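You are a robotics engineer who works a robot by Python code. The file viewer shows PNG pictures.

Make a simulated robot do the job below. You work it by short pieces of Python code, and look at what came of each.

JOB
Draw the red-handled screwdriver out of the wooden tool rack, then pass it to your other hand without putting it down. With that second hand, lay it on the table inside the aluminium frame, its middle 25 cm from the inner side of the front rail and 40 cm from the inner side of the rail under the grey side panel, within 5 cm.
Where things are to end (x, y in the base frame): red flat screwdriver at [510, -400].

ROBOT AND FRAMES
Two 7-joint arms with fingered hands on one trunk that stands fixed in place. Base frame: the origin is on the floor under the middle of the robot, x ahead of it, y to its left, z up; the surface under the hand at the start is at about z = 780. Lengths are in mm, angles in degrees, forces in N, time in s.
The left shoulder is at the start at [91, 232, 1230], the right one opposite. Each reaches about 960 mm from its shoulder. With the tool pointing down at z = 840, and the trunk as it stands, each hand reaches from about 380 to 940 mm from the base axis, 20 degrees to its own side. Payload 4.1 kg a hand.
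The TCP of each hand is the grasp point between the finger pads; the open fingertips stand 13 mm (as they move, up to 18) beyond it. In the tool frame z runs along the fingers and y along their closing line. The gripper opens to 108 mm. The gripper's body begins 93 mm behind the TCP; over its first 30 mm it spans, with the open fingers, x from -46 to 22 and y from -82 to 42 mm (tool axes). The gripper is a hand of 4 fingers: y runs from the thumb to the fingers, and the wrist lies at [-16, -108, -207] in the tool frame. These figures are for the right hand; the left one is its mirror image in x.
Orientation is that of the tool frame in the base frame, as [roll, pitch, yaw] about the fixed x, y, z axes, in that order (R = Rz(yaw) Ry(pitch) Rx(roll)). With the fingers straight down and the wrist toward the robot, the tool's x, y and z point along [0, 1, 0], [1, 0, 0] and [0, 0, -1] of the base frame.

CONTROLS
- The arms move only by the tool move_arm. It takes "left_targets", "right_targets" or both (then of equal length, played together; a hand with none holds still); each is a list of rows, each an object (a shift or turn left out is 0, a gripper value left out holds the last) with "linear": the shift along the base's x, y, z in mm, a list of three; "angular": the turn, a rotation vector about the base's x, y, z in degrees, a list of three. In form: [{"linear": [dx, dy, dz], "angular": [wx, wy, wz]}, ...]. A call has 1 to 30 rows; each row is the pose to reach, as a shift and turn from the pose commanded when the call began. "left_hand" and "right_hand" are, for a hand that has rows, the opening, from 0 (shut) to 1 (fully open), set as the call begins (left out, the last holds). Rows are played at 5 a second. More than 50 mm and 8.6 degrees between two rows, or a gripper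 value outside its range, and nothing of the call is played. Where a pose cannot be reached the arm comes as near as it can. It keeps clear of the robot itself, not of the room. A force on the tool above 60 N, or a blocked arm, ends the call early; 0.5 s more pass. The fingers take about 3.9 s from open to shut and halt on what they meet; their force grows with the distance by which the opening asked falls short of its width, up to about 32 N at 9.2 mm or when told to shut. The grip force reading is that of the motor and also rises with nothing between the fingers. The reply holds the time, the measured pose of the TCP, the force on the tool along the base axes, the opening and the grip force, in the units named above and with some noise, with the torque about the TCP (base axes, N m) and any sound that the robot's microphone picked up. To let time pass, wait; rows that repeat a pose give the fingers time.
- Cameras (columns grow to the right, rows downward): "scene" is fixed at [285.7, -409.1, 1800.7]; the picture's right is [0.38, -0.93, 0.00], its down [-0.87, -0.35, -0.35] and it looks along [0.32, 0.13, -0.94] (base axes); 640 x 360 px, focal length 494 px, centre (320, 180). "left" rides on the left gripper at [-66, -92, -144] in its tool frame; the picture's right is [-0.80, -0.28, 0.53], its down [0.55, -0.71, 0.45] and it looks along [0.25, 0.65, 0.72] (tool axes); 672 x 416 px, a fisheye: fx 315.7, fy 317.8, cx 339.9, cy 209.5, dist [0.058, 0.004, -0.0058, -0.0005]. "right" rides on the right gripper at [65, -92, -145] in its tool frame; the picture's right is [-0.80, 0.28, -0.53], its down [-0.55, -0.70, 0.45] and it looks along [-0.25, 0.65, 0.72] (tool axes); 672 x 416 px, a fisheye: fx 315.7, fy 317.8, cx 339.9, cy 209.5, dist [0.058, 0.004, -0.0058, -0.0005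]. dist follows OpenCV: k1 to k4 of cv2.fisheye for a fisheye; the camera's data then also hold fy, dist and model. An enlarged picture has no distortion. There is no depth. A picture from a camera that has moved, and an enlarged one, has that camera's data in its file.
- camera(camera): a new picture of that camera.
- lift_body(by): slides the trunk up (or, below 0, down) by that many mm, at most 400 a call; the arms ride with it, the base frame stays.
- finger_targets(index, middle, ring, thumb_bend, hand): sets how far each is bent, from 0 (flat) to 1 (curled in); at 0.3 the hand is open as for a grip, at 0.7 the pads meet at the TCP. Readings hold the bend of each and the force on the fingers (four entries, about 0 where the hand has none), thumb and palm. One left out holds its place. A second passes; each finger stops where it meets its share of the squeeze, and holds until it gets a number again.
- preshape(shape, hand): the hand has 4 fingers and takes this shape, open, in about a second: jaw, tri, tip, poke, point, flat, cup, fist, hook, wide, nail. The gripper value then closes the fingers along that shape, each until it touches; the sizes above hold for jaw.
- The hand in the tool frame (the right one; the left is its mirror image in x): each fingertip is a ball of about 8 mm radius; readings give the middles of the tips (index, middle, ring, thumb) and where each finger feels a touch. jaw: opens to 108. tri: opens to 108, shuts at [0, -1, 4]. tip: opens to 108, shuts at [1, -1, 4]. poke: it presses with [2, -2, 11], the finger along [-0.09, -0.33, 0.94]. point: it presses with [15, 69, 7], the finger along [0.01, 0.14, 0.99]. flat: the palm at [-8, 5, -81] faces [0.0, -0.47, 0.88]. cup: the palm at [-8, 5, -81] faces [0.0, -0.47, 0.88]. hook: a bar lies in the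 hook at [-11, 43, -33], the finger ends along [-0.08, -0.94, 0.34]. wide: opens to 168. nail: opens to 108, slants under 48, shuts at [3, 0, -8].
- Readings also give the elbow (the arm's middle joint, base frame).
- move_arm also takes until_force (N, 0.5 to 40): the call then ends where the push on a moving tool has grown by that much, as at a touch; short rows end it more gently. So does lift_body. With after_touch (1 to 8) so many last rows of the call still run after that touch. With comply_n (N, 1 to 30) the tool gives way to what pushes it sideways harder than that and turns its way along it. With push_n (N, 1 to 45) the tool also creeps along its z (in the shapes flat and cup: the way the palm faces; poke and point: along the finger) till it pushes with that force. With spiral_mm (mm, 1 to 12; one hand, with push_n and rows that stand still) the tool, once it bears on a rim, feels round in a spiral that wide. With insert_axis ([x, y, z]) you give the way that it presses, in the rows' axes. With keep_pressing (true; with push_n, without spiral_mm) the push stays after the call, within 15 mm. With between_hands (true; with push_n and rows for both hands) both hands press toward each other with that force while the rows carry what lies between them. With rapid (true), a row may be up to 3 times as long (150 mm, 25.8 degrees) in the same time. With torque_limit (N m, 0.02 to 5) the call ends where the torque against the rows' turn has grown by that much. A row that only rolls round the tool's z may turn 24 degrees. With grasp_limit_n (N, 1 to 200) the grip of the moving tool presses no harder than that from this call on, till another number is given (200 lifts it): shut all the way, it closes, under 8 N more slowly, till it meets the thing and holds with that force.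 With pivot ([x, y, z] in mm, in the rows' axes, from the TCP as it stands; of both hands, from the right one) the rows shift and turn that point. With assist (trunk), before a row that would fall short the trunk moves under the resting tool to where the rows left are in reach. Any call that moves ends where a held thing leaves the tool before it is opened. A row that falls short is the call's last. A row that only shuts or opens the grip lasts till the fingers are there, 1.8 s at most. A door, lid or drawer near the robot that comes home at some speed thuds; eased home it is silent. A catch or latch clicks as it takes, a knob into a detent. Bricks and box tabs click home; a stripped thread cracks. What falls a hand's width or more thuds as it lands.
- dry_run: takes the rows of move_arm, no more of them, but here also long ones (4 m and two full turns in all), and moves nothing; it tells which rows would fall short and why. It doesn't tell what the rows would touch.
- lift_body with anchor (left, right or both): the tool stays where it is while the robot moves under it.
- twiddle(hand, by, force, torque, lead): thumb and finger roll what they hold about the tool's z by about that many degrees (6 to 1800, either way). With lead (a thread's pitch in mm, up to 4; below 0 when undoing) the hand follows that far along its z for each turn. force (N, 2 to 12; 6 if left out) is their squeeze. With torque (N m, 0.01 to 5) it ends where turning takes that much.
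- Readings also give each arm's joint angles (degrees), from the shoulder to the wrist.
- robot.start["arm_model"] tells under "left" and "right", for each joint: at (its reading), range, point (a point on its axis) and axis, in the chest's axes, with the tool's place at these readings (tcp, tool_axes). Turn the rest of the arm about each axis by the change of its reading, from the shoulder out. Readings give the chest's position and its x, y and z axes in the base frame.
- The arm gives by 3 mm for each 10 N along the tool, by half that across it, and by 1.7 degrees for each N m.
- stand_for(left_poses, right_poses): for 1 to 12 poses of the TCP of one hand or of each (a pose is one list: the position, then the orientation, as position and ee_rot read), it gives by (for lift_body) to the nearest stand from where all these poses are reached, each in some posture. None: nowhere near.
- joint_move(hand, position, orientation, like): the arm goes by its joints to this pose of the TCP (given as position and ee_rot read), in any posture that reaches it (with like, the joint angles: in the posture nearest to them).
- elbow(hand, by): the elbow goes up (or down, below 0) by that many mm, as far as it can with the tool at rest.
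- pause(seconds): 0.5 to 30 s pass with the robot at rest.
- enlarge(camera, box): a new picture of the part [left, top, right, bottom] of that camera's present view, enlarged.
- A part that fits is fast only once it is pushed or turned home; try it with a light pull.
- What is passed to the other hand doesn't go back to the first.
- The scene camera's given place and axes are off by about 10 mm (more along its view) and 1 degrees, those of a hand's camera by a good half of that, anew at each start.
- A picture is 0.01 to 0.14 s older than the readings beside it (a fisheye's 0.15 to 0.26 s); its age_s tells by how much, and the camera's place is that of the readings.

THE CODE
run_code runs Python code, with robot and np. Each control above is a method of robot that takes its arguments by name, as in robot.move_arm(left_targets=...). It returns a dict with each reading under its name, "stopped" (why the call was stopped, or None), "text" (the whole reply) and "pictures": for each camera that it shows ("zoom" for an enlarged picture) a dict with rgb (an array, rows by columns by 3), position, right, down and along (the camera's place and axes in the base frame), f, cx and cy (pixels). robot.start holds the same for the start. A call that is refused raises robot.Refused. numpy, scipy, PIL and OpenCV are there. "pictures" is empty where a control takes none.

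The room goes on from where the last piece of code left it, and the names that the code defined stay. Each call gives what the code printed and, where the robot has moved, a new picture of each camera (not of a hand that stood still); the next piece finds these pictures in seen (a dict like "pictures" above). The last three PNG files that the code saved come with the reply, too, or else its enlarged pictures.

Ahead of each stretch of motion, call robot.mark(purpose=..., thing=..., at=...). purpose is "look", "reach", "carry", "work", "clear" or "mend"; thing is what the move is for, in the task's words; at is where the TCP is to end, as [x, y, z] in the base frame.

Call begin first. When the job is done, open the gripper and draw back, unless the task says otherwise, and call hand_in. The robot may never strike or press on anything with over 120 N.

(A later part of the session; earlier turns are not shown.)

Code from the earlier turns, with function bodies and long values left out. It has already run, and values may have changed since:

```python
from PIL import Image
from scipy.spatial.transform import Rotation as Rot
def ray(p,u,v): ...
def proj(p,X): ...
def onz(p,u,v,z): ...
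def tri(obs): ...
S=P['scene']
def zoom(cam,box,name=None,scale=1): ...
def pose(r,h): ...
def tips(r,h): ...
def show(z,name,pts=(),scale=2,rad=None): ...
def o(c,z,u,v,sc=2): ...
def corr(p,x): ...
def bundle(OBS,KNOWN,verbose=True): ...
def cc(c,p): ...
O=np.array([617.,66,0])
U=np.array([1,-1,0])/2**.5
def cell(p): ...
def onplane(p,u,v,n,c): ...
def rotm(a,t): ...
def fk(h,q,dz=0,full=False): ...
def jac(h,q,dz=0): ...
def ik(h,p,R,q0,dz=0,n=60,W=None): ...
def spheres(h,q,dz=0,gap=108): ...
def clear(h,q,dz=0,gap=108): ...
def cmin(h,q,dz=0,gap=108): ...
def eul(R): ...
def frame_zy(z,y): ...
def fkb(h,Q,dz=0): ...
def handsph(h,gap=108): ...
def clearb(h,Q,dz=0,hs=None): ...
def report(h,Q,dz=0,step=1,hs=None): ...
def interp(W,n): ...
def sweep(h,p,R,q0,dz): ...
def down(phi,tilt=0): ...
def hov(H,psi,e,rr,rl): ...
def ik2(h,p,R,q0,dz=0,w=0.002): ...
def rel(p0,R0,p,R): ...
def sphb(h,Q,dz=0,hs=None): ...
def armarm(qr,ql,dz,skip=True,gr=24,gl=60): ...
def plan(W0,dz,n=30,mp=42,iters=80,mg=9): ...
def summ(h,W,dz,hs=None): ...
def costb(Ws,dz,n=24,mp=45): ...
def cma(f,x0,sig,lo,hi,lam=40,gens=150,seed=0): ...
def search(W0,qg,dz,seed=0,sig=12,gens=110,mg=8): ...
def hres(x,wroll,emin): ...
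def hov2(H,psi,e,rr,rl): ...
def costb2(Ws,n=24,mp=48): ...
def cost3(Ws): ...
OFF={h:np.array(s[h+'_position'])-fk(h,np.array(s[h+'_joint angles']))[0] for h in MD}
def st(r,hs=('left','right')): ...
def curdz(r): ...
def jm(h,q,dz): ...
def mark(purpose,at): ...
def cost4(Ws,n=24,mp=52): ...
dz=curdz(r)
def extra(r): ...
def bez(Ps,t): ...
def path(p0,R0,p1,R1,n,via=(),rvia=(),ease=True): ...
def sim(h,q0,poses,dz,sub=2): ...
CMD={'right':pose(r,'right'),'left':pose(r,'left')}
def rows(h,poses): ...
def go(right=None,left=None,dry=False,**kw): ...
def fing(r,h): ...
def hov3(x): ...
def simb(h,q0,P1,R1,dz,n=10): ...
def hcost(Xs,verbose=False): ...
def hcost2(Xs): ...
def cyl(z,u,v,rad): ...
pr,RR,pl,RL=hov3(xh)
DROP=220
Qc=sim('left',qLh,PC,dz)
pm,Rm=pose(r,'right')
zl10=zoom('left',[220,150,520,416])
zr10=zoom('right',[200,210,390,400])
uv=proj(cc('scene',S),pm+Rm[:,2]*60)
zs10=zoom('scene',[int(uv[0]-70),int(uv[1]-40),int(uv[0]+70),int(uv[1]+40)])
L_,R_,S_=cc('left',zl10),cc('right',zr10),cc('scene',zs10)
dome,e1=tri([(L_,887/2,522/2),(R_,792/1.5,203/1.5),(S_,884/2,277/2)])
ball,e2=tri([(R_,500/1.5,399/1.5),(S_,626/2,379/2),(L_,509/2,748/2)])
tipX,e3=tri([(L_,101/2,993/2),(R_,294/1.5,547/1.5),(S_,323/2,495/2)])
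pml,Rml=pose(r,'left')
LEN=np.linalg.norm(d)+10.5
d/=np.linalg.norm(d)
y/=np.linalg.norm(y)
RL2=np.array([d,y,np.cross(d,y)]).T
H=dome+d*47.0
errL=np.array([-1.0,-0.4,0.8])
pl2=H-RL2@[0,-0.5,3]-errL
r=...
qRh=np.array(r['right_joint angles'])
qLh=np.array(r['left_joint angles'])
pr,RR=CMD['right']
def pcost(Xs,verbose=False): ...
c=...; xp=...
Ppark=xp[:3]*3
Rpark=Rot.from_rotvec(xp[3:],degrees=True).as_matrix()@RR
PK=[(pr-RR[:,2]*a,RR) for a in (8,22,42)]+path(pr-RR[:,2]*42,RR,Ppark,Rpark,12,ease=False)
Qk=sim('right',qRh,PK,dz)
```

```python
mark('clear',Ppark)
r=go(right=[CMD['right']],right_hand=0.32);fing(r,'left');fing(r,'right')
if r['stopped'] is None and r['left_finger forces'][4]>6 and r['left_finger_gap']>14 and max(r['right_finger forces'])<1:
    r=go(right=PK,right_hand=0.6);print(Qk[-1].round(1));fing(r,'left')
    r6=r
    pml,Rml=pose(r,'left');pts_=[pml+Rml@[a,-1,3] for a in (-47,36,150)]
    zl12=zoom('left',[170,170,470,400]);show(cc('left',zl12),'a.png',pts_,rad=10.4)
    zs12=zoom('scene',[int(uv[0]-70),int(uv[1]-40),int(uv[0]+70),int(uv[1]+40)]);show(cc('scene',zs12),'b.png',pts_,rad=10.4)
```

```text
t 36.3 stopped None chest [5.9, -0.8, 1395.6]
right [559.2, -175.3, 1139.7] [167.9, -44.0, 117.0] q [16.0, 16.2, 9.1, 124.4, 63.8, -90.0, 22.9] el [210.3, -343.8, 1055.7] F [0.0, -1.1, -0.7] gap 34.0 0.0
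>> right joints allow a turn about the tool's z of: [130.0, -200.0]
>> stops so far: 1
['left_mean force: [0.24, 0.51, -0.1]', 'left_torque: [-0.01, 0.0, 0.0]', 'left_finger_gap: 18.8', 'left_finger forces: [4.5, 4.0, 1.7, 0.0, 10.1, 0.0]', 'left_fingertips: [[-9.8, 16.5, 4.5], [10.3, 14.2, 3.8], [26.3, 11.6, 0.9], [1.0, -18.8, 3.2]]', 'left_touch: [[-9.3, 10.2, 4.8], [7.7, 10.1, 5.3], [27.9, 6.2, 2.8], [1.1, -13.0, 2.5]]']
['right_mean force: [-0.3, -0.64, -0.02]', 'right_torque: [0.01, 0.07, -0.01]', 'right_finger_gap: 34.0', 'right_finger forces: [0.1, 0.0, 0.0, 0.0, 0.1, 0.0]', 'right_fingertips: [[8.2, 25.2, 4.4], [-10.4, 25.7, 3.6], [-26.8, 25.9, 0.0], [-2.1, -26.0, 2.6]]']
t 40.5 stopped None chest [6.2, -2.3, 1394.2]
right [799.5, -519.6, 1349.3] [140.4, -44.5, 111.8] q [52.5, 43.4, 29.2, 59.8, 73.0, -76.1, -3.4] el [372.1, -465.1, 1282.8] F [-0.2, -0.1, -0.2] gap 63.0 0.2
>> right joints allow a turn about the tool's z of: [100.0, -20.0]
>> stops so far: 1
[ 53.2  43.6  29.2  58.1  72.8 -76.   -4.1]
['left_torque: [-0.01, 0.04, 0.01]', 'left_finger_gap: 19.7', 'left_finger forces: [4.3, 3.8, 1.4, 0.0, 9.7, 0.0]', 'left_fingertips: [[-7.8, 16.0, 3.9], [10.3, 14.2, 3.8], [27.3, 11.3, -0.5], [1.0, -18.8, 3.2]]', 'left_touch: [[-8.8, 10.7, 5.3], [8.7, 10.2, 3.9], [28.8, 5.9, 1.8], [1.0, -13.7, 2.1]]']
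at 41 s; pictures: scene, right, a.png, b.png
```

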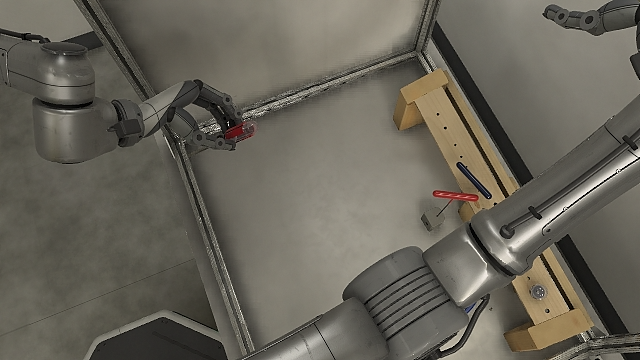

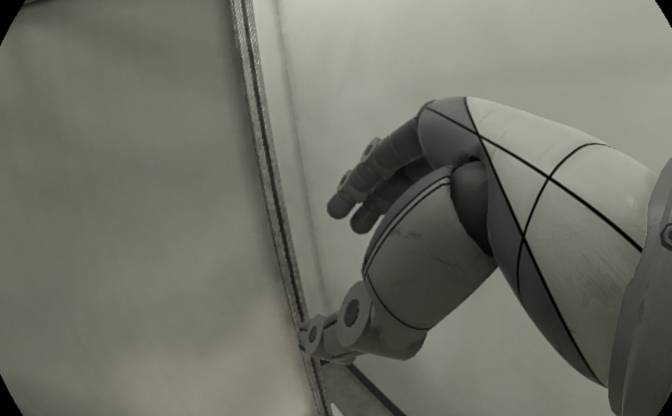

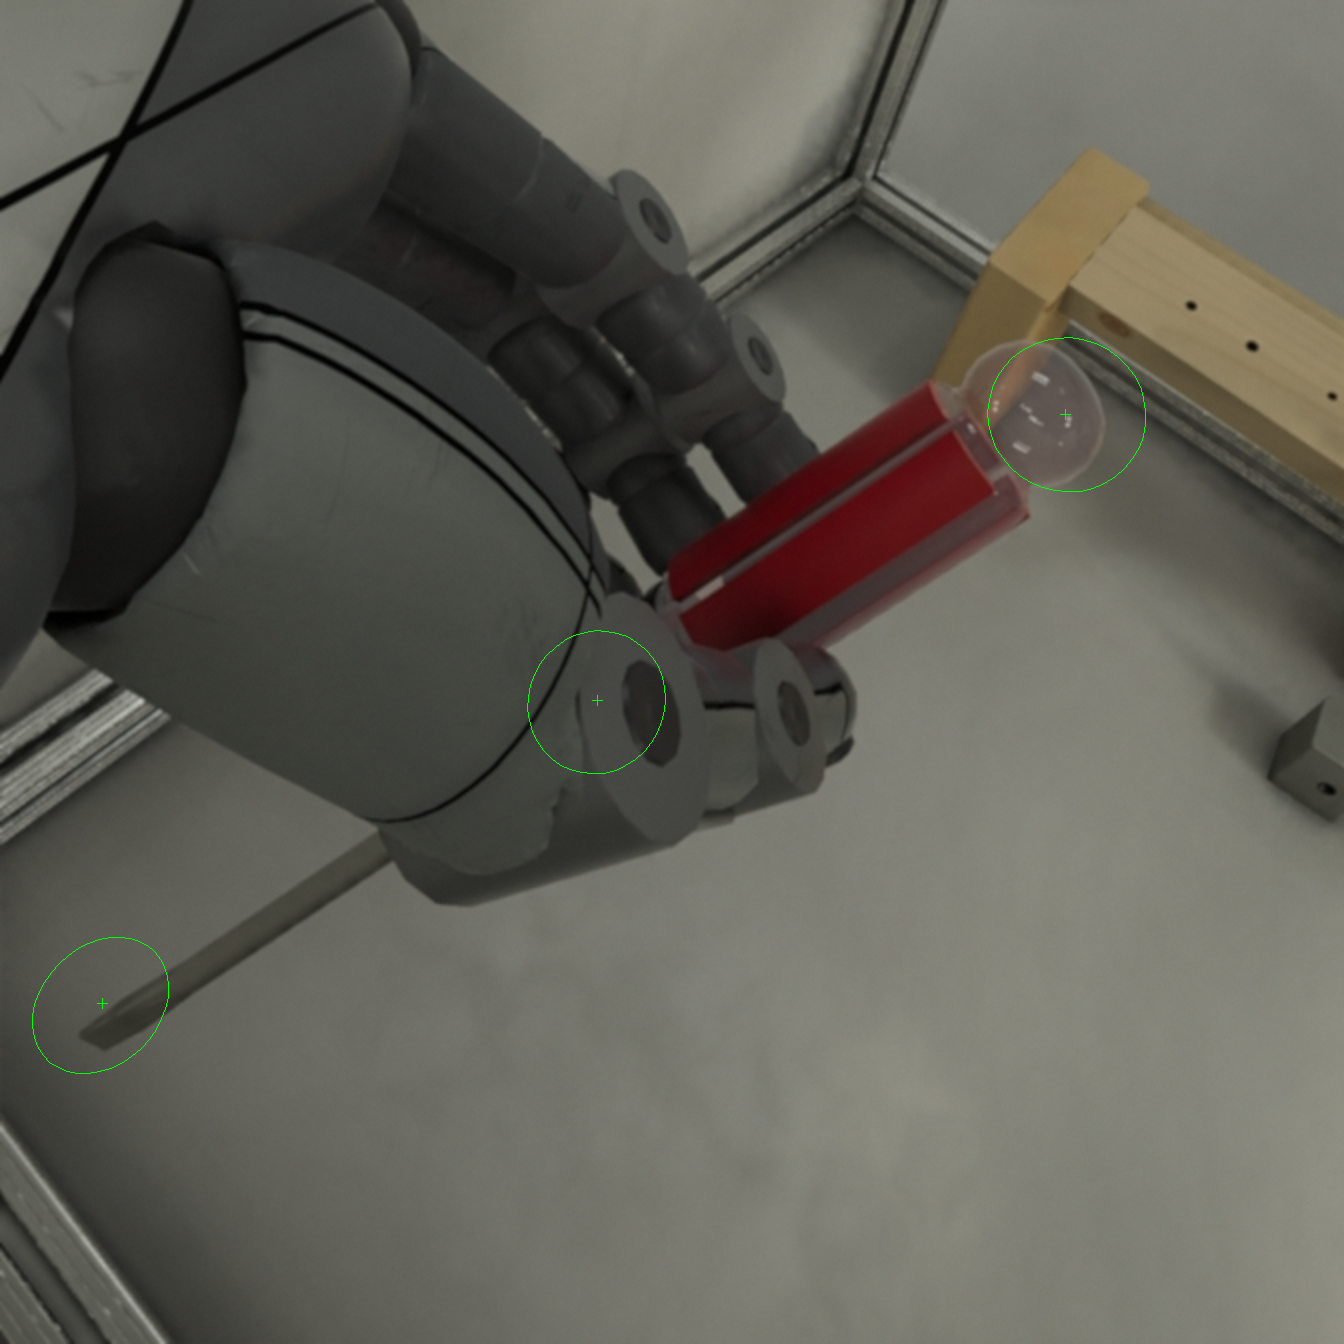

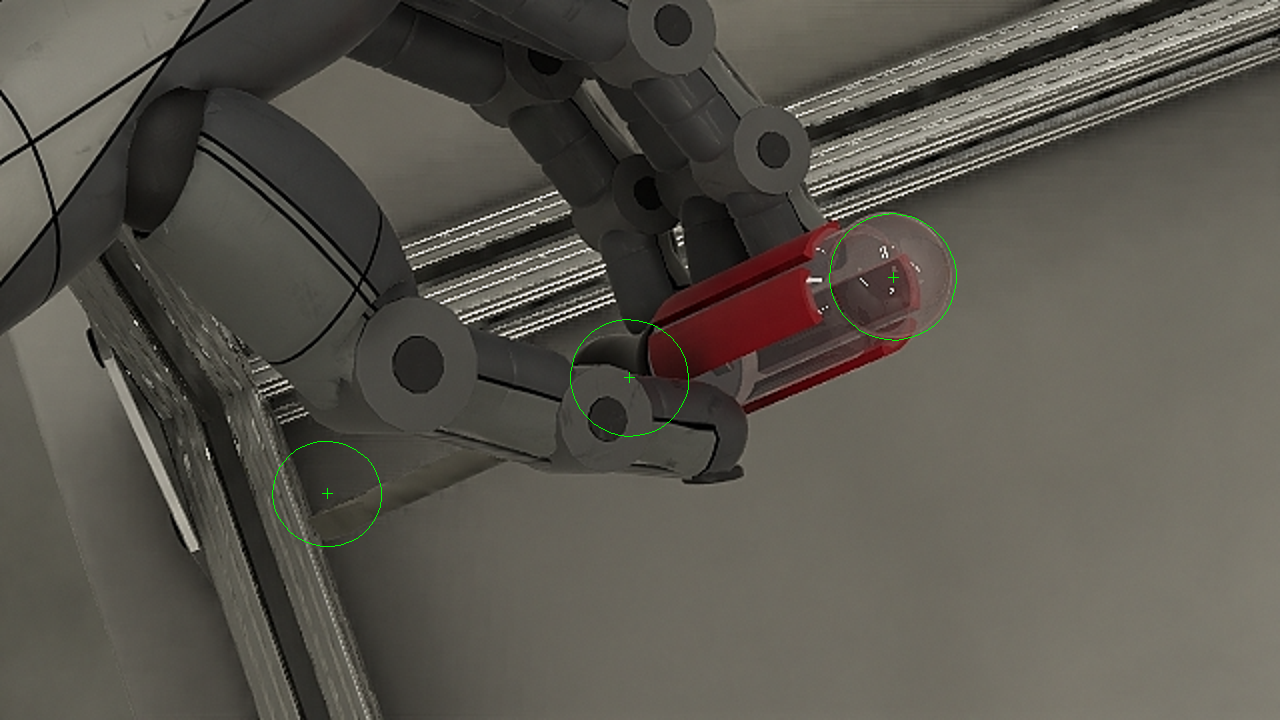

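```python
L_,S_=cc('left',zl12),cc('scene',zs12)
dome,e1=tri([(L_,1030/2,415/2),(S_,893/2,276/2)]);tipX,e3=tri([(L_,92/2,1043/2),(S_,316/2,527/2)])
dl,tl_=Rml.T@(dome-pml),Rml.T@(tipX-pml);print(dl,e1,tl_,e3,np.linalg.norm(tl_-dl))
al=(tl_-dl)/np.linalg.norm(tl_-dl);midl=(dl-al*10.5+tl_)/2;print(al,midl)
qRp=np.array(r['right_joint angles'])
def place(phi,tilt):
    R=down(phi,tilt);a=R@al;hz=np.cross(a,[0,0,1]);hz/=np.linalg.norm(hz);R=rotm(hz,-np.arcsin(a[2]))@R
    return np.array([510,-398,781+11.5])-R@midl,R
for phi,tilt,DR in ((-62,18,220),(-65,15,220),(-65,12,230),(-70,12,230),(-62,15,230)):
    Pp,Rp=place(phi,tilt)
    PC=path(*CMD['left'],Pp+[0,0,DR+20],Rp,16);PD=path(*PC[-1],Pp+[0,0,DR-8],Rp,3)
    Qc=sim('left',qLh,PC+PD,dz);d_=clearb('left',Qc,dz,handsph('left',25))[0]
    print(phi,tilt,DR,Pp.round(),(Rp@al).round(2),Qc[-1].round(),'J5 min',Qc[:,4].min().round(),{k:int(v.min()) for k,v in d_.items()},'aa',armarm(np.tile(qRp,(len(Qc),1)),Qc,dz,False,63,25).min().round());print('   ',go(left=PC+PD,dry=True).split('\n')[0])
c_,r_,k_,*_=sphb('right',qRp[None],dz-230);print('right lowest after sinking',(c_[0,:,2]-r_).min(),'over rack',(c_[0,:,2]-r_)[(c_[0]-O)@U>360].min())
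```

```text
[-42.365   2.402   5.114] [0.7, 0.7] [157.186  -5.016   6.347] [0.4, 0.4] 199.6929262213427
[ 0.999 -0.037  0.006] [52.164 -1.112  5.698]
-62 18 220 [ 464. -422.  797.] [0.87 0.5  0.  ] [  91.  -14.  -96.   60. -143.   29. -109.] J5 min -158.0 {'post': 66, 'table': 186, 'panel': 80, 'torso': 103, 'own': 245} aa 67.0
    every row is in reach
-65 15 220 [ 462. -420.  797.] [ 0.89  0.45 -0.  ] [  94.  -15. -100.   56. -130.   23. -118.] J5 min -156.0 {'post': 62, 'table': 187, 'panel': 76, 'torso': 101, 'own': 245} aa 73.0
    every row is in reach
-65 12 230 [ 463. -420.  798.] [ 0.89  0.45 -0.  ] [  94.  -14.  -98.   54. -118.   24. -131.] J5 min -156.0 {'post': 59, 'table': 198, 'panel': 72, 'torso': 102, 'own': 245} aa 57.0
    every row is in reach
-70 12 230 [ 461. -416.  798.] [0.93 0.37 0.  ] [  98.  -14. -107.   53. -104.   15. -139.] J5 min -156.0 {'post': 56, 'table': 198, 'panel': 70, 'torso': 100, 'own': 245} aa 67.0
    every row is in reach
-62 15 230 [ 464. -422.  797.] [ 0.87  0.5  -0.  ] [  93.  -14.  -96.   58. -133.   28. -118.] J5 min -156.0 {'post': 63, 'table': 197, 'panel': 77, 'torso': 103, 'own': 245} aa 59.0
    every row is in reach
right lowest after sinking 994.6367770922768 over rack 1080.5938969134982
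at 41 s; pictures: scene
```

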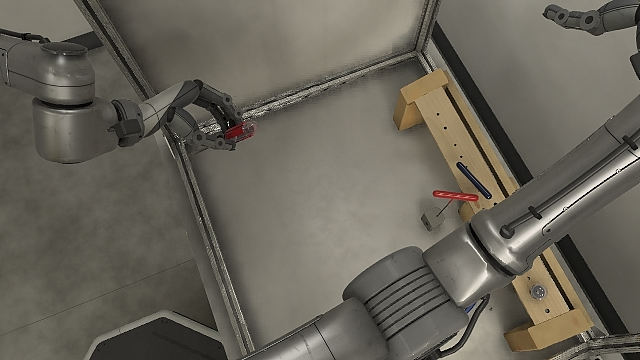

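```python
DROP=220;Pp,Rp=place(-65,15)
PC=path(*CMD['left'],Pp+[0,0,DROP+22],Rp,17)
mark('carry',Pp)
r=go(left=PC);fing(r,'left')
ok=r['stopped'] is None and r['left_finger forces'][4]>6 and np.linalg.norm(np.array(r['left_position'])-PC[-1][0])<6 and 'leant' not in r['text']
if ok:
    r=robot.lift_body(by=-DROP);st(r);extra(r);fing(r,'left')
    for h in CMD: CMD[h]=(CMD[h][0]-[0,0,DROP],CMD[h][1])
    dz=curdz(r)
    pml,Rml=pose(r,'left');pts_=[pml+Rml@a for a in (dl,tl_)];print(pts_)
    zl13=zoom('left',[170,170,470,400]);show(cc('left',zl13),'a.png',pts_,rad=10.4,scale=1.5)
    uv=proj(cc('scene',S),[510,-400,790]);zs13=zoom('scene',[int(uv[0]-110),int(uv[1]-65),int(uv[0]+110),int(uv[1]+65)]);show(cc('scene',zs13),'b.png',pts_,rad=10.4)
```

```text
t 45.2 stopped None chest [6.9, -4.6, 1393.9]
left [463.1, -420.6, 1040.8] [165.0, -0.7, 25.0] q [87.3, -10.3, -86.9, 61.6, -132.3, 31.8, -131.5] el [412.2, 42.6, 1340.0] F [0.5, -0.4, 0.9] gap 18.9 15.9
>> left joints allow a turn about the tool's z of: [10.0, -10.0]
>> stops so far: 1
['left_torque: [0.0, 0.04, -0.01]', 'left_finger_gap: 18.9', 'left_finger forces: [6.1, 6.2, 1.6, 0.1, 14.0, 0.0]', 'left_fingertips: [[-8.7, 15.6, 3.2], [9.4, 15.3, 4.1], [26.8, 12.0, 0.6], [1.0, -18.8, 3.2]]', 'left_touch: [[-9.0, 10.0, 3.9], [8.7, 10.8, 3.9], [28.6, 5.4, 2.1], [0.7, -13.7, 1.7]]']
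t 48.2 stopped None chest [4.9, -5.0, 1176.6]
left [461.3, -419.5, 823.1] [165.1, -0.7, 25.0] q [87.1, -10.4, -87.0, 61.2, -132.3, 31.6, -131.8] el [414.9, 39.6, 1118.4] F [-0.1, 0.4, -0.8] gap 18.6 16.2
right [800.4, -519.7, 1128.8] [140.3, -44.4, 111.9] q [52.6, 43.1, 29.4, 60.0, 72.5, -76.2, -3.4] el [372.2, -464.2, 1062.6] F [0.3, 0.2, 0.2] gap 63.0 0.2
>> stops so far: 1
['left_torque: [-0.02, -0.01, 0.02]', 'left_finger_gap: 18.6', 'left_finger forces: [6.4, 6.1, 1.9, 0.0, 14.8, 0.0]', 'left_fingertips: [[-8.7, 15.6, 3.2], [10.0, 15.2, 3.5], [26.8, 12.0, 0.6], [1.0, -18.8, 3.2]]', 'left_touch: [[-9.3, 10.7, 5.7], [7.8, 10.6, 4.3], [27.4, 5.2, 2.1], [1.1, -13.2, 1.4]]']
[array([ 424.491, -440.676,  818.258]), array([ 602.472, -350.123,  817.597])]
at 48 s; pictures: scene, right, left, a.png, b.png
```

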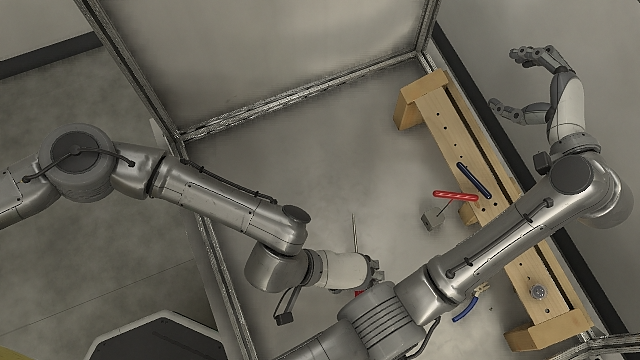

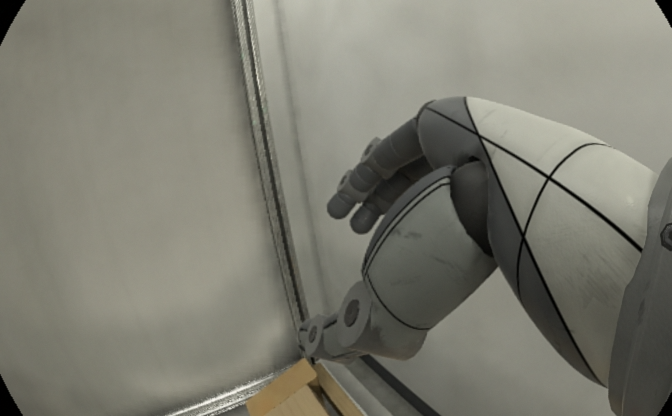

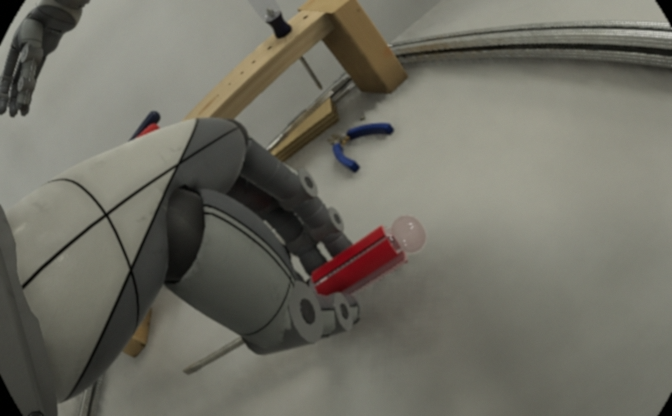

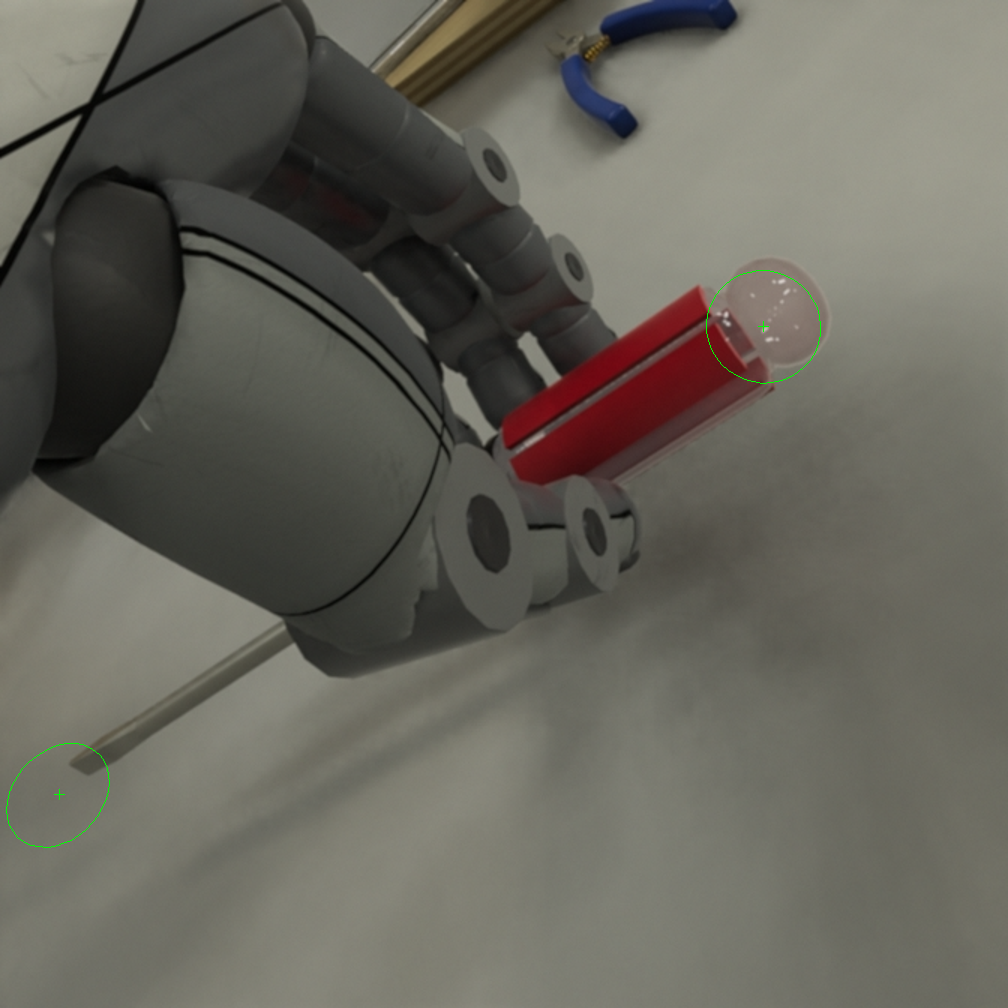

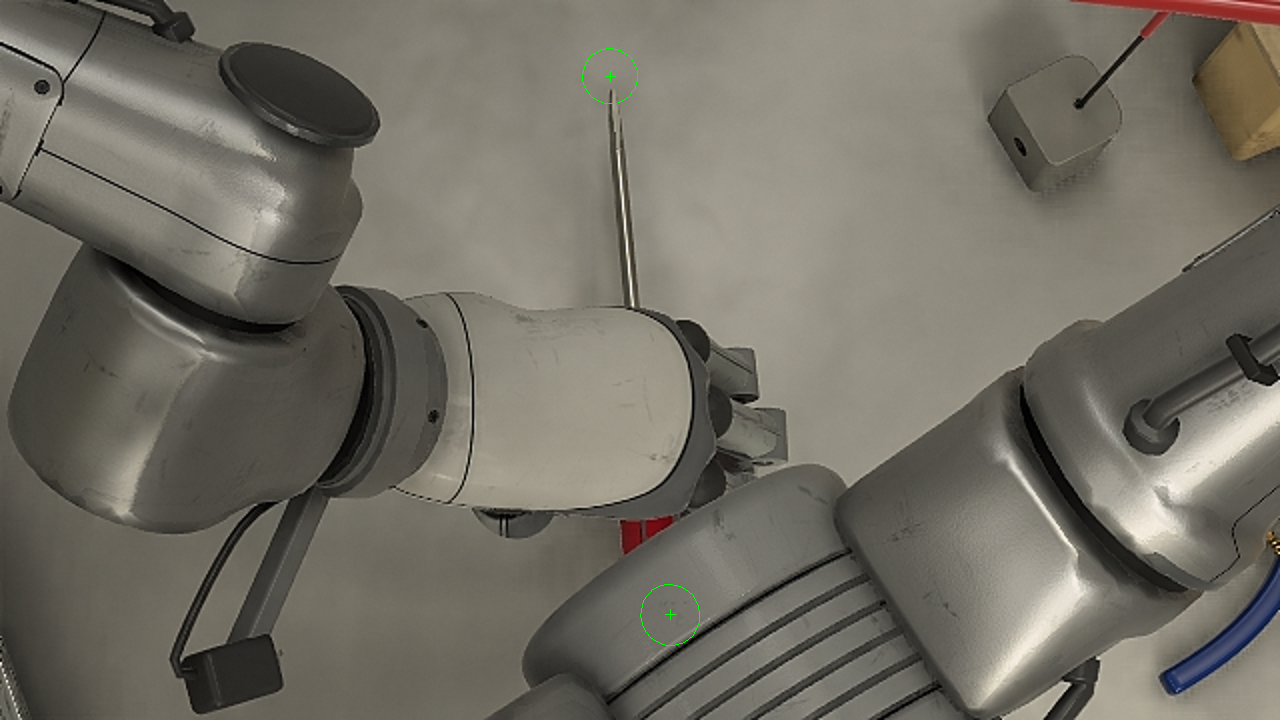

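```python
p0,R0_=CMD['left']
steps=np.cumsum([4,4,4,4,3,2]+[1.3]*12)
PD=[(p0-[0,0,a],R0_) for a in steps]
print(go(left=PD,dry=True).split('\n')[0])
r=go(left=PD,until_force=2.5);fing(r,'left')
zl14=zoom('left',[170,170,470,400],'a.png',2)
```

```text
every row is in reach
t 50.8 stopped stopped in row 10 (left hand): the force on the tool changed by as much as was asked; the commanded pose now lies on the row's line, as far along as the tool got chest [4.8, -4.1, 1175.9]
left [460.8, -420.4, 798.9] [165.1, -0.7, 25.0] q [82.6, -11.5, -85.7, 59.2, -134.7, 31.5, -134.8] el [411.5, 41.5, 1095.9] F [-0.4, 0.3, 1.0] gap 19.1 16.7
>> left joints allow a turn about the tool's z of: [10.0, -10.0]
>> stops so far: 1
>> stopped in row 10 (left hand): the force on the tool changed by as much as was asked; the commanded pose now lies on the row's line, as far along as the tool got
['left_torque: [0.01, 0.01, 0.0]', 'left_finger_gap: 19.1', 'left_finger forces: [6.3, 5.6, 1.9, 0.1, 15.3, 0.1]', 'left_fingertips: [[-8.7, 15.6, 3.2], [10.0, 15.2, 3.5], [26.8, 12.0, 0.6], [1.0, -18.8, 3.2]]', 'left_touch: [[-9.1, 10.3, 4.3], [8.2, 10.6, 3.6], [28.2, 6.1, 2.9], [0.0, -13.7, 3.9]]']
at 51 s; pictures: scene, left, a.png
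```

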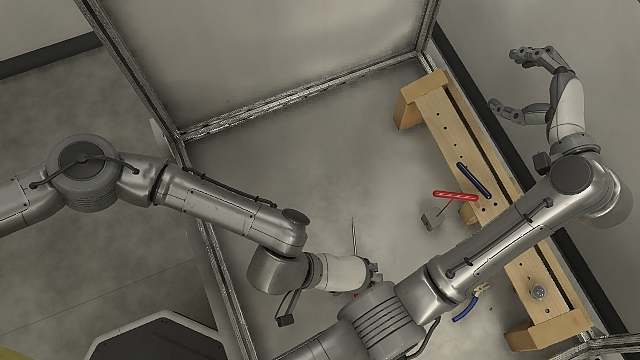

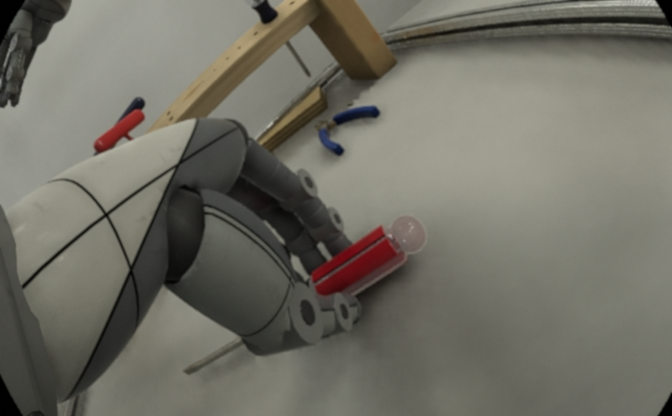

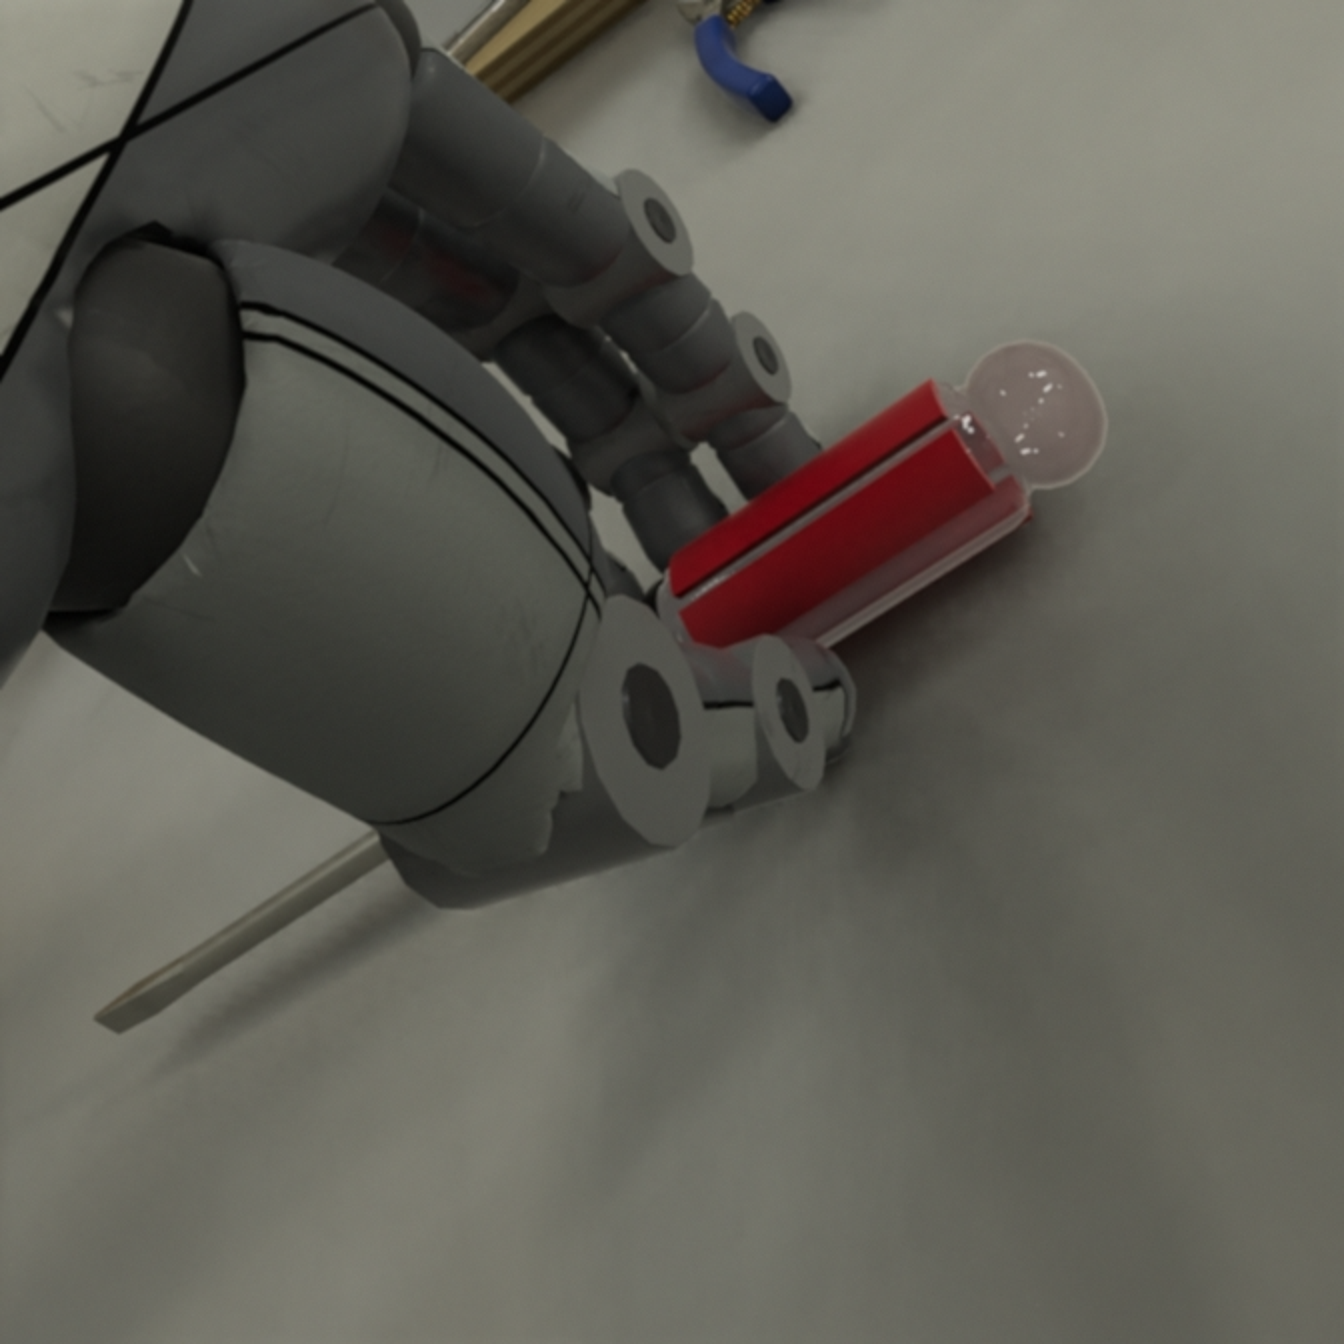

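```python
p0,R0_=CMD['left']
Pend=np.array([470,-270,1000.])
mark('clear',Pend)
r=go(left=[(p0+[0,0,a],R0_) for a in (0.3,1.2,2.2,3.0,3.0)],left_hand=0.34);fing(r,'left')
zl15=zoom('left',[170,170,470,400],'a.png',2)
```

```text
t 53.3 stopped None chest [4.6, -3.9, 1175.9]
left [460.9, -419.2, 802.2] [165.2, -0.6, 25.0] q [83.0, -11.2, -85.5, 59.6, -134.3, 31.8, -134.9] el [411.5, 44.3, 1093.3] F [-1.5, 0.7, 3.1] gap 37.6 0.0
>> left joints allow a turn about the tool's z of: [10.0, -10.0]
>> stops so far: 1
['left_torque: [0.05, 0.07, 0.03]', 'left_finger_gap: 37.6', 'left_finger forces: [0.0, 0.0, 0.0, 0.0, 2.7, 0.0]', 'left_fingertips: [[-8.3, 25.3, 3.9], [9.3, 25.9, 4.3], [26.7, 26.9, 1.2], [2.7, -29.5, 4.7]]', 'left_touch: [-, -, -, [-1.1, -34.1, 12.5]]']
at 53 s; pictures: scene, left, a.png
```

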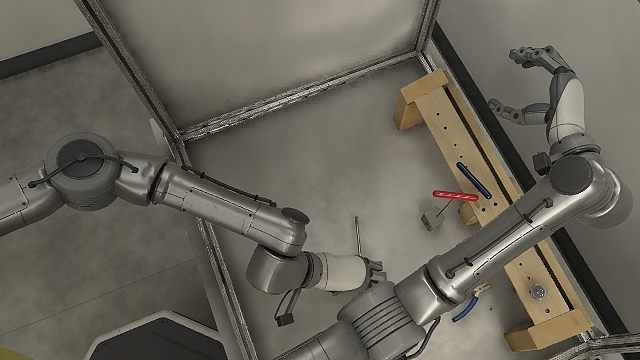

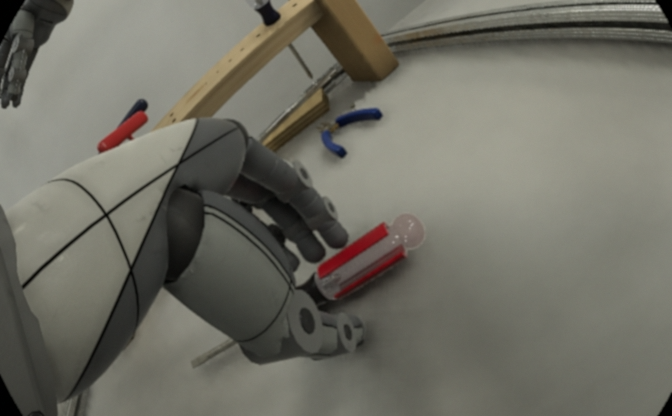

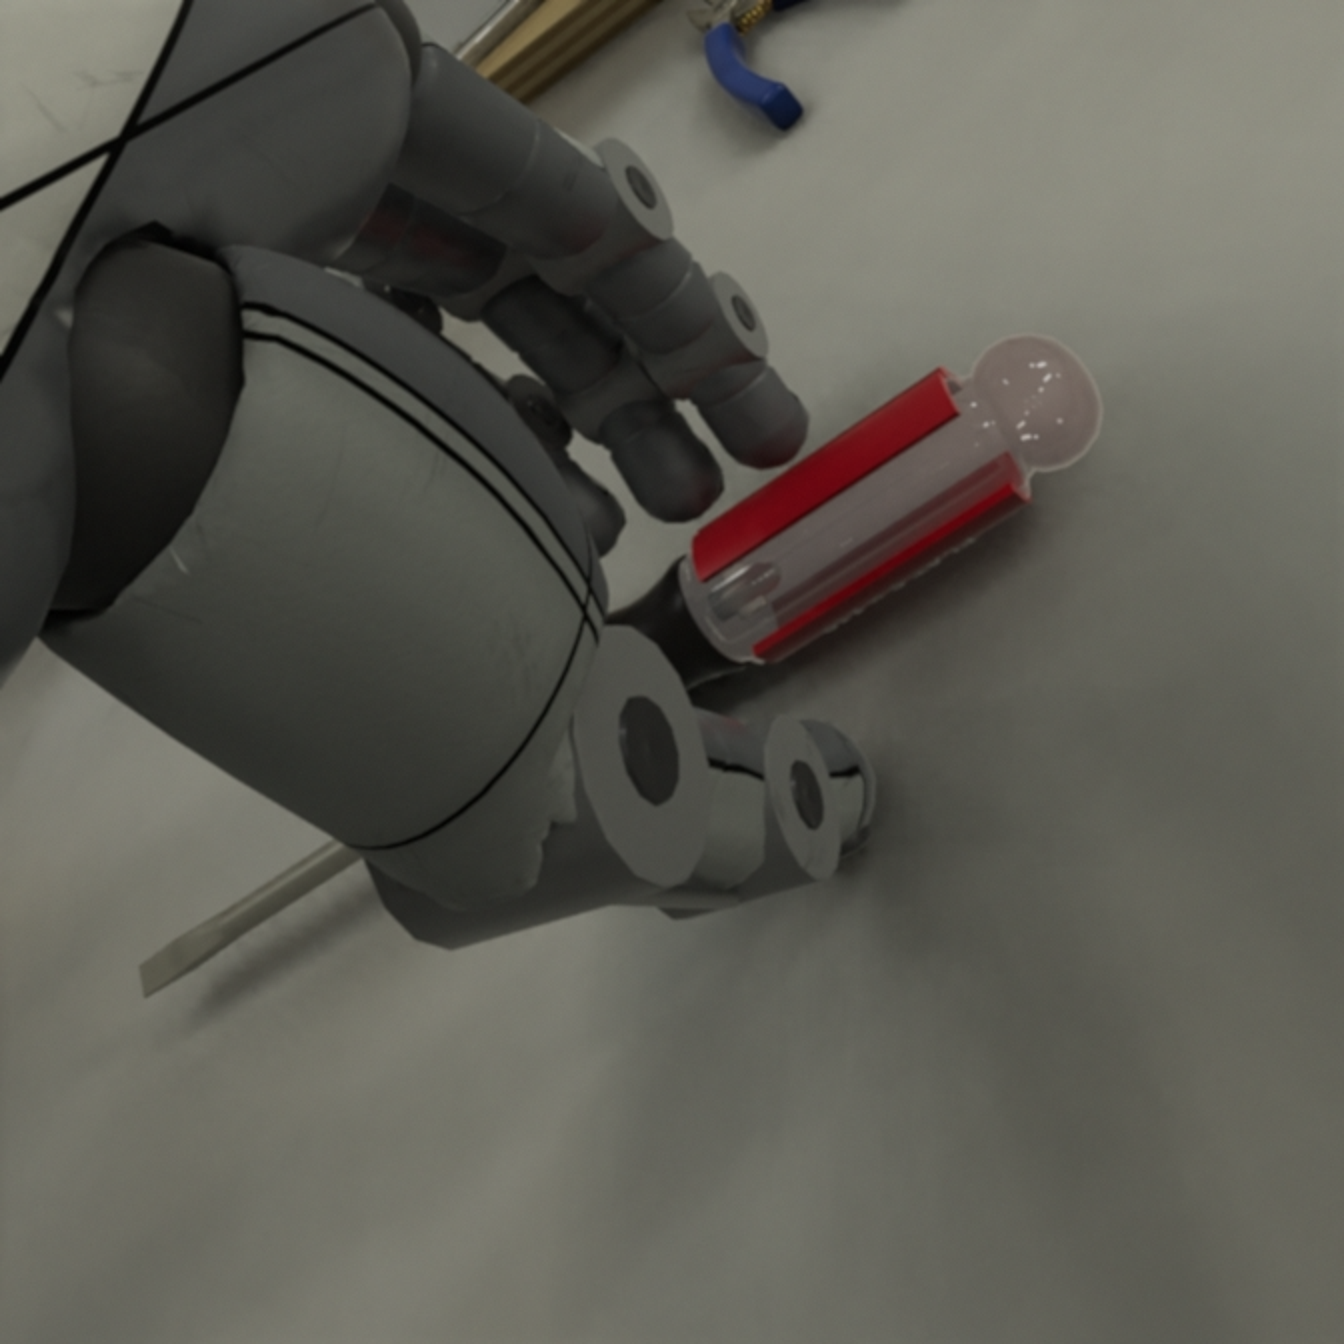

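```python
p0,R0_=CMD['left'];qLn=np.array(r['left_joint angles']);qRn=np.array(r['right_joint angles']);OFF['left']=p0-fk('left',qLn,dz)[0]
Pend=np.array([420,-275,940.]);mark('clear',Pend)
PE=[(p0+[0,0,a],R0_) for a in (6,16)]+path(p0+[0,0,16],R0_,Pend,R0_,9,via=[p0+[0,5,80]],ease=False)
Qe=sim('left',qLn,PE,dz);d_=clearb('left',Qe,dz)[0];aa=armarm(np.tile(qRn,(len(Qe),1)),Qe,dz,False,63,108)
print(d_['post'].min(1).round(),aa.round(),Qe[-1].round());dt=go(left=PE,dry=True);print(dt.split('\n')[0])
if d_['post'].min()>60 and aa.min()>45 and dt.startswith('every'):
    r=go(left=PE,left_hand=1.0);fing(r,'left')
    zs16=zoom('scene',[int(uv[0]-110),int(uv[1]-65),int(uv[0]+110),int(uv[1]+65)]);show(cc('scene',zs16),'b.png',[np.array([510,-400,792.])])
    zl16=zoom('left',[200,100,560,416]);show(cc('left',zl16),'a.png',[np.array([510,-400,792.])])
```

```text
[135. 134. 131. 126. 119. 110. 101.  92.  85.  77.  73.  72.] [87. 81. 74. 65. 59. 57. 57. 61. 69. 76. 86. 98.] [  90.   15.  -78.  104. -135.   51. -122.]
every row is in reach
t 56.6 stopped None chest [4.5, -3.1, 1175.8]
left [420.6, -274.1, 939.0] [165.1, -0.6, 25.0] q [89.3, 14.3, -77.8, 104.3, -136.0, 51.2, -121.0] el [472.7, 183.2, 1183.2] F [0.3, -0.4, -0.3] gap 104.2 0.1
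>> left joints allow a turn about the tool's z of: [20.0, -100.0]
>> stops so far: 1
['left_torque: [0.0, 0.0, 0.04]', 'left_finger_gap: 104.2', 'left_finger forces: [0.0, 0.0, 0.1, 0.1, 0.0, 0.1]', 'left_fingertips: [[-9.0, 62.4, 3.8], [8.7, 60.0, 4.6], [28.1, 61.9, 1.6], [6.4, -61.2, 1.2]]']
at 57 s; pictures: scene, left, b.png, a.png
```

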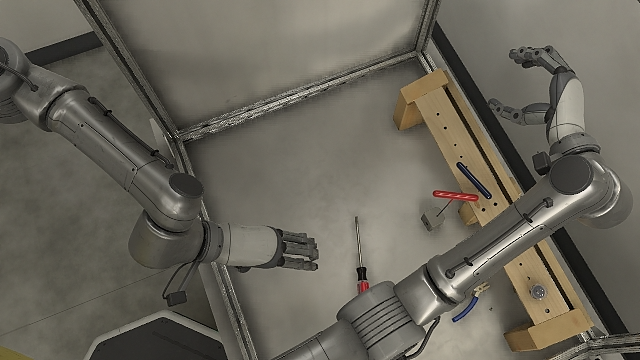

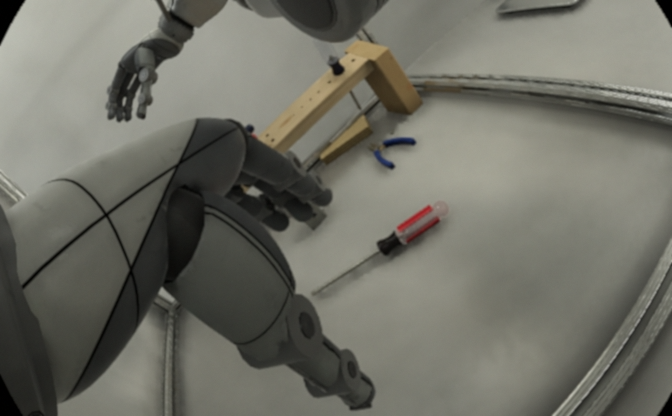

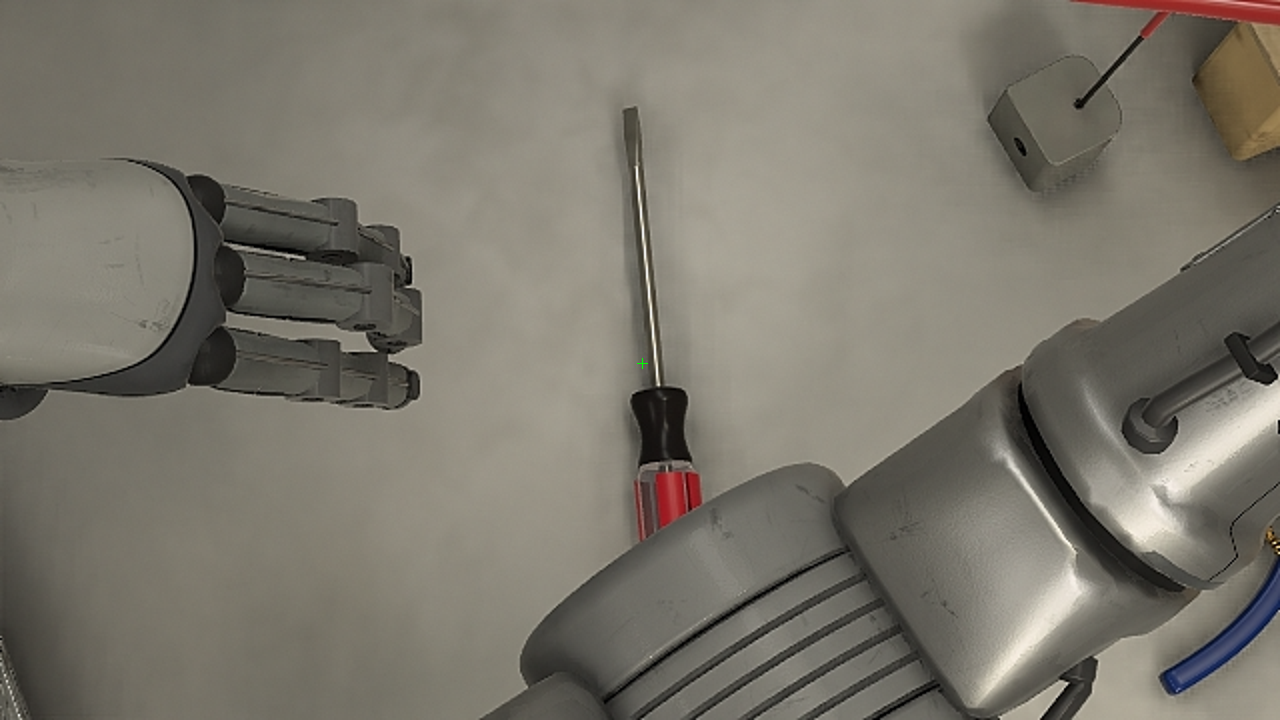

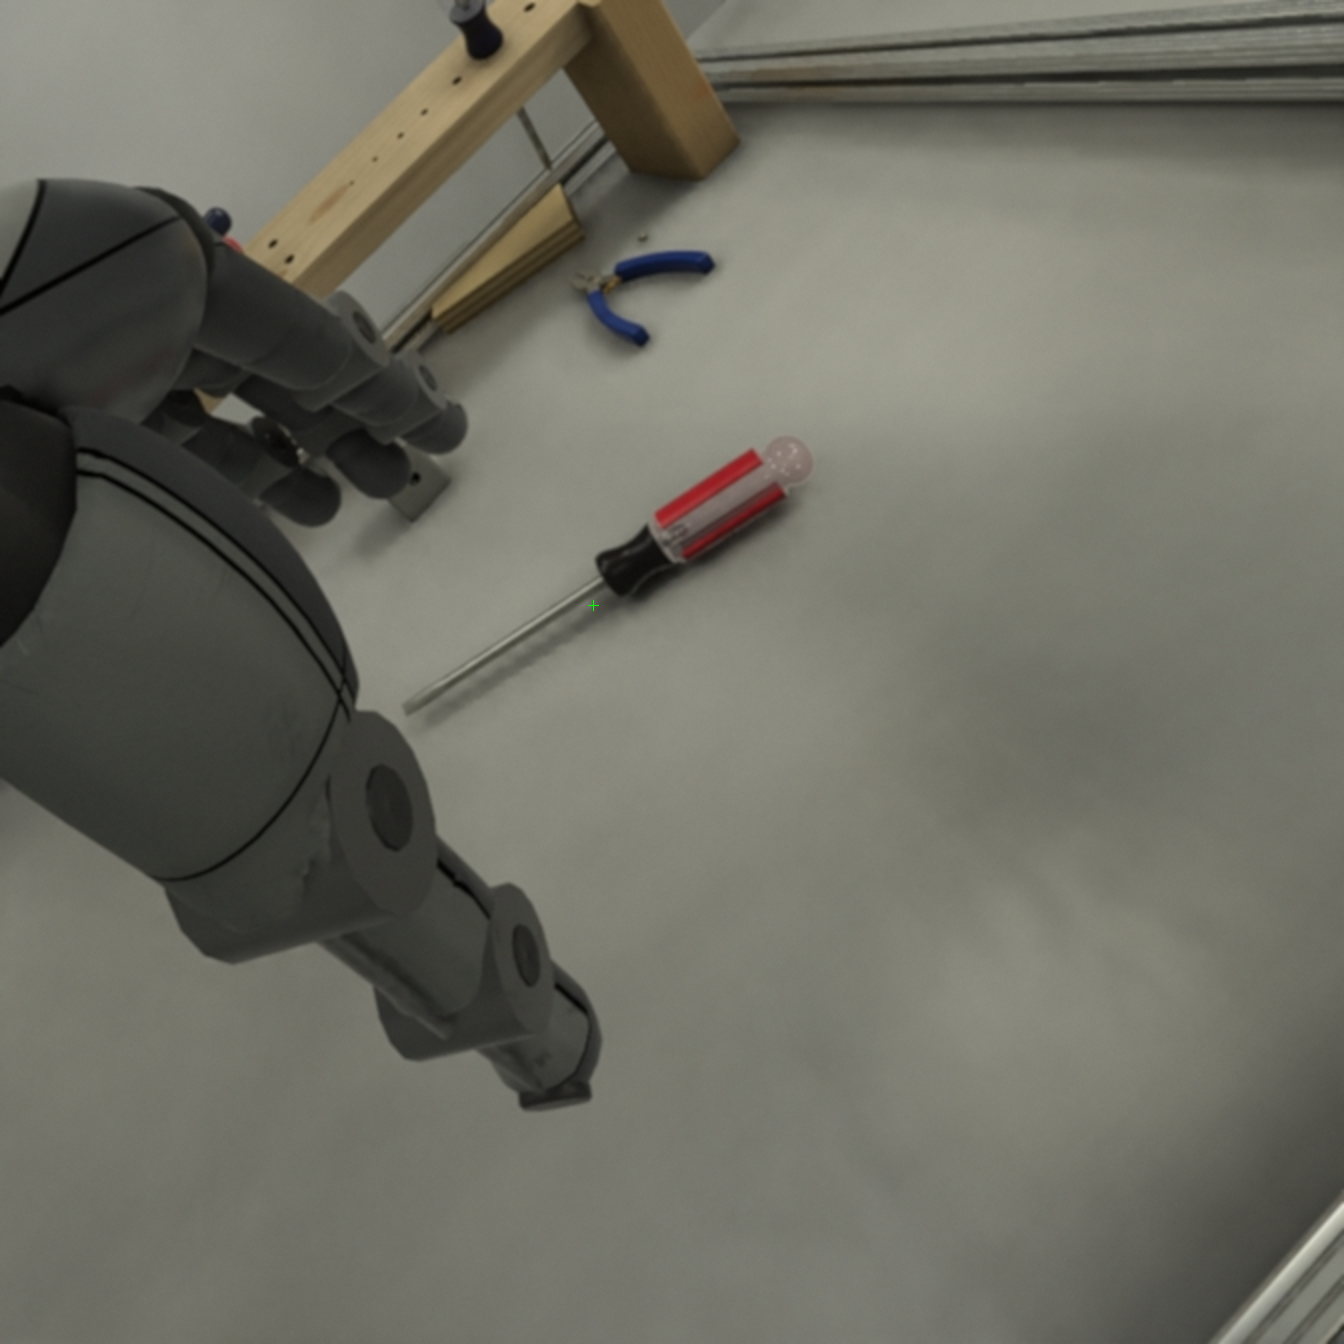

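```python
L_,S_=cc('left',zl16),cc('scene',zs16)
tipX,e=tri([(L_,405/2,711/2),(S_,630/2,107/2)]);j,e2=tri([(L_,604/2,580/2),(S_,657/2,387/2)])
butt=onz(L_,809/2,447/2,j[2]);mid=(butt+tipX)/2
print(tipX,e,j,e2,butt,'middle',mid,'from front rail, side rail',cell(mid)[:2],'off target',np.linalg.norm(mid[:2]-[510,-400]))
now=robot.camera(camera='scene')['pictures']['scene']['rgb']
Image.fromarray(((now.astype(float)+S['rgb'])/2).astype(np.uint8)).resize((1600,900),Image.BICUBIC).save('a.png')
```

```text
[ 600.251 -360.78   795.862] [0.5, 0.5] [ 502.848 -407.951  797.304] [0.1, 0.1] [ 416.2   -450.409  797.304] middle [ 508.225 -405.595  796.583] from front rail, side rail [256.553 410.383] off target 5.869473418050058
at 57 s; pictures: a.png
```

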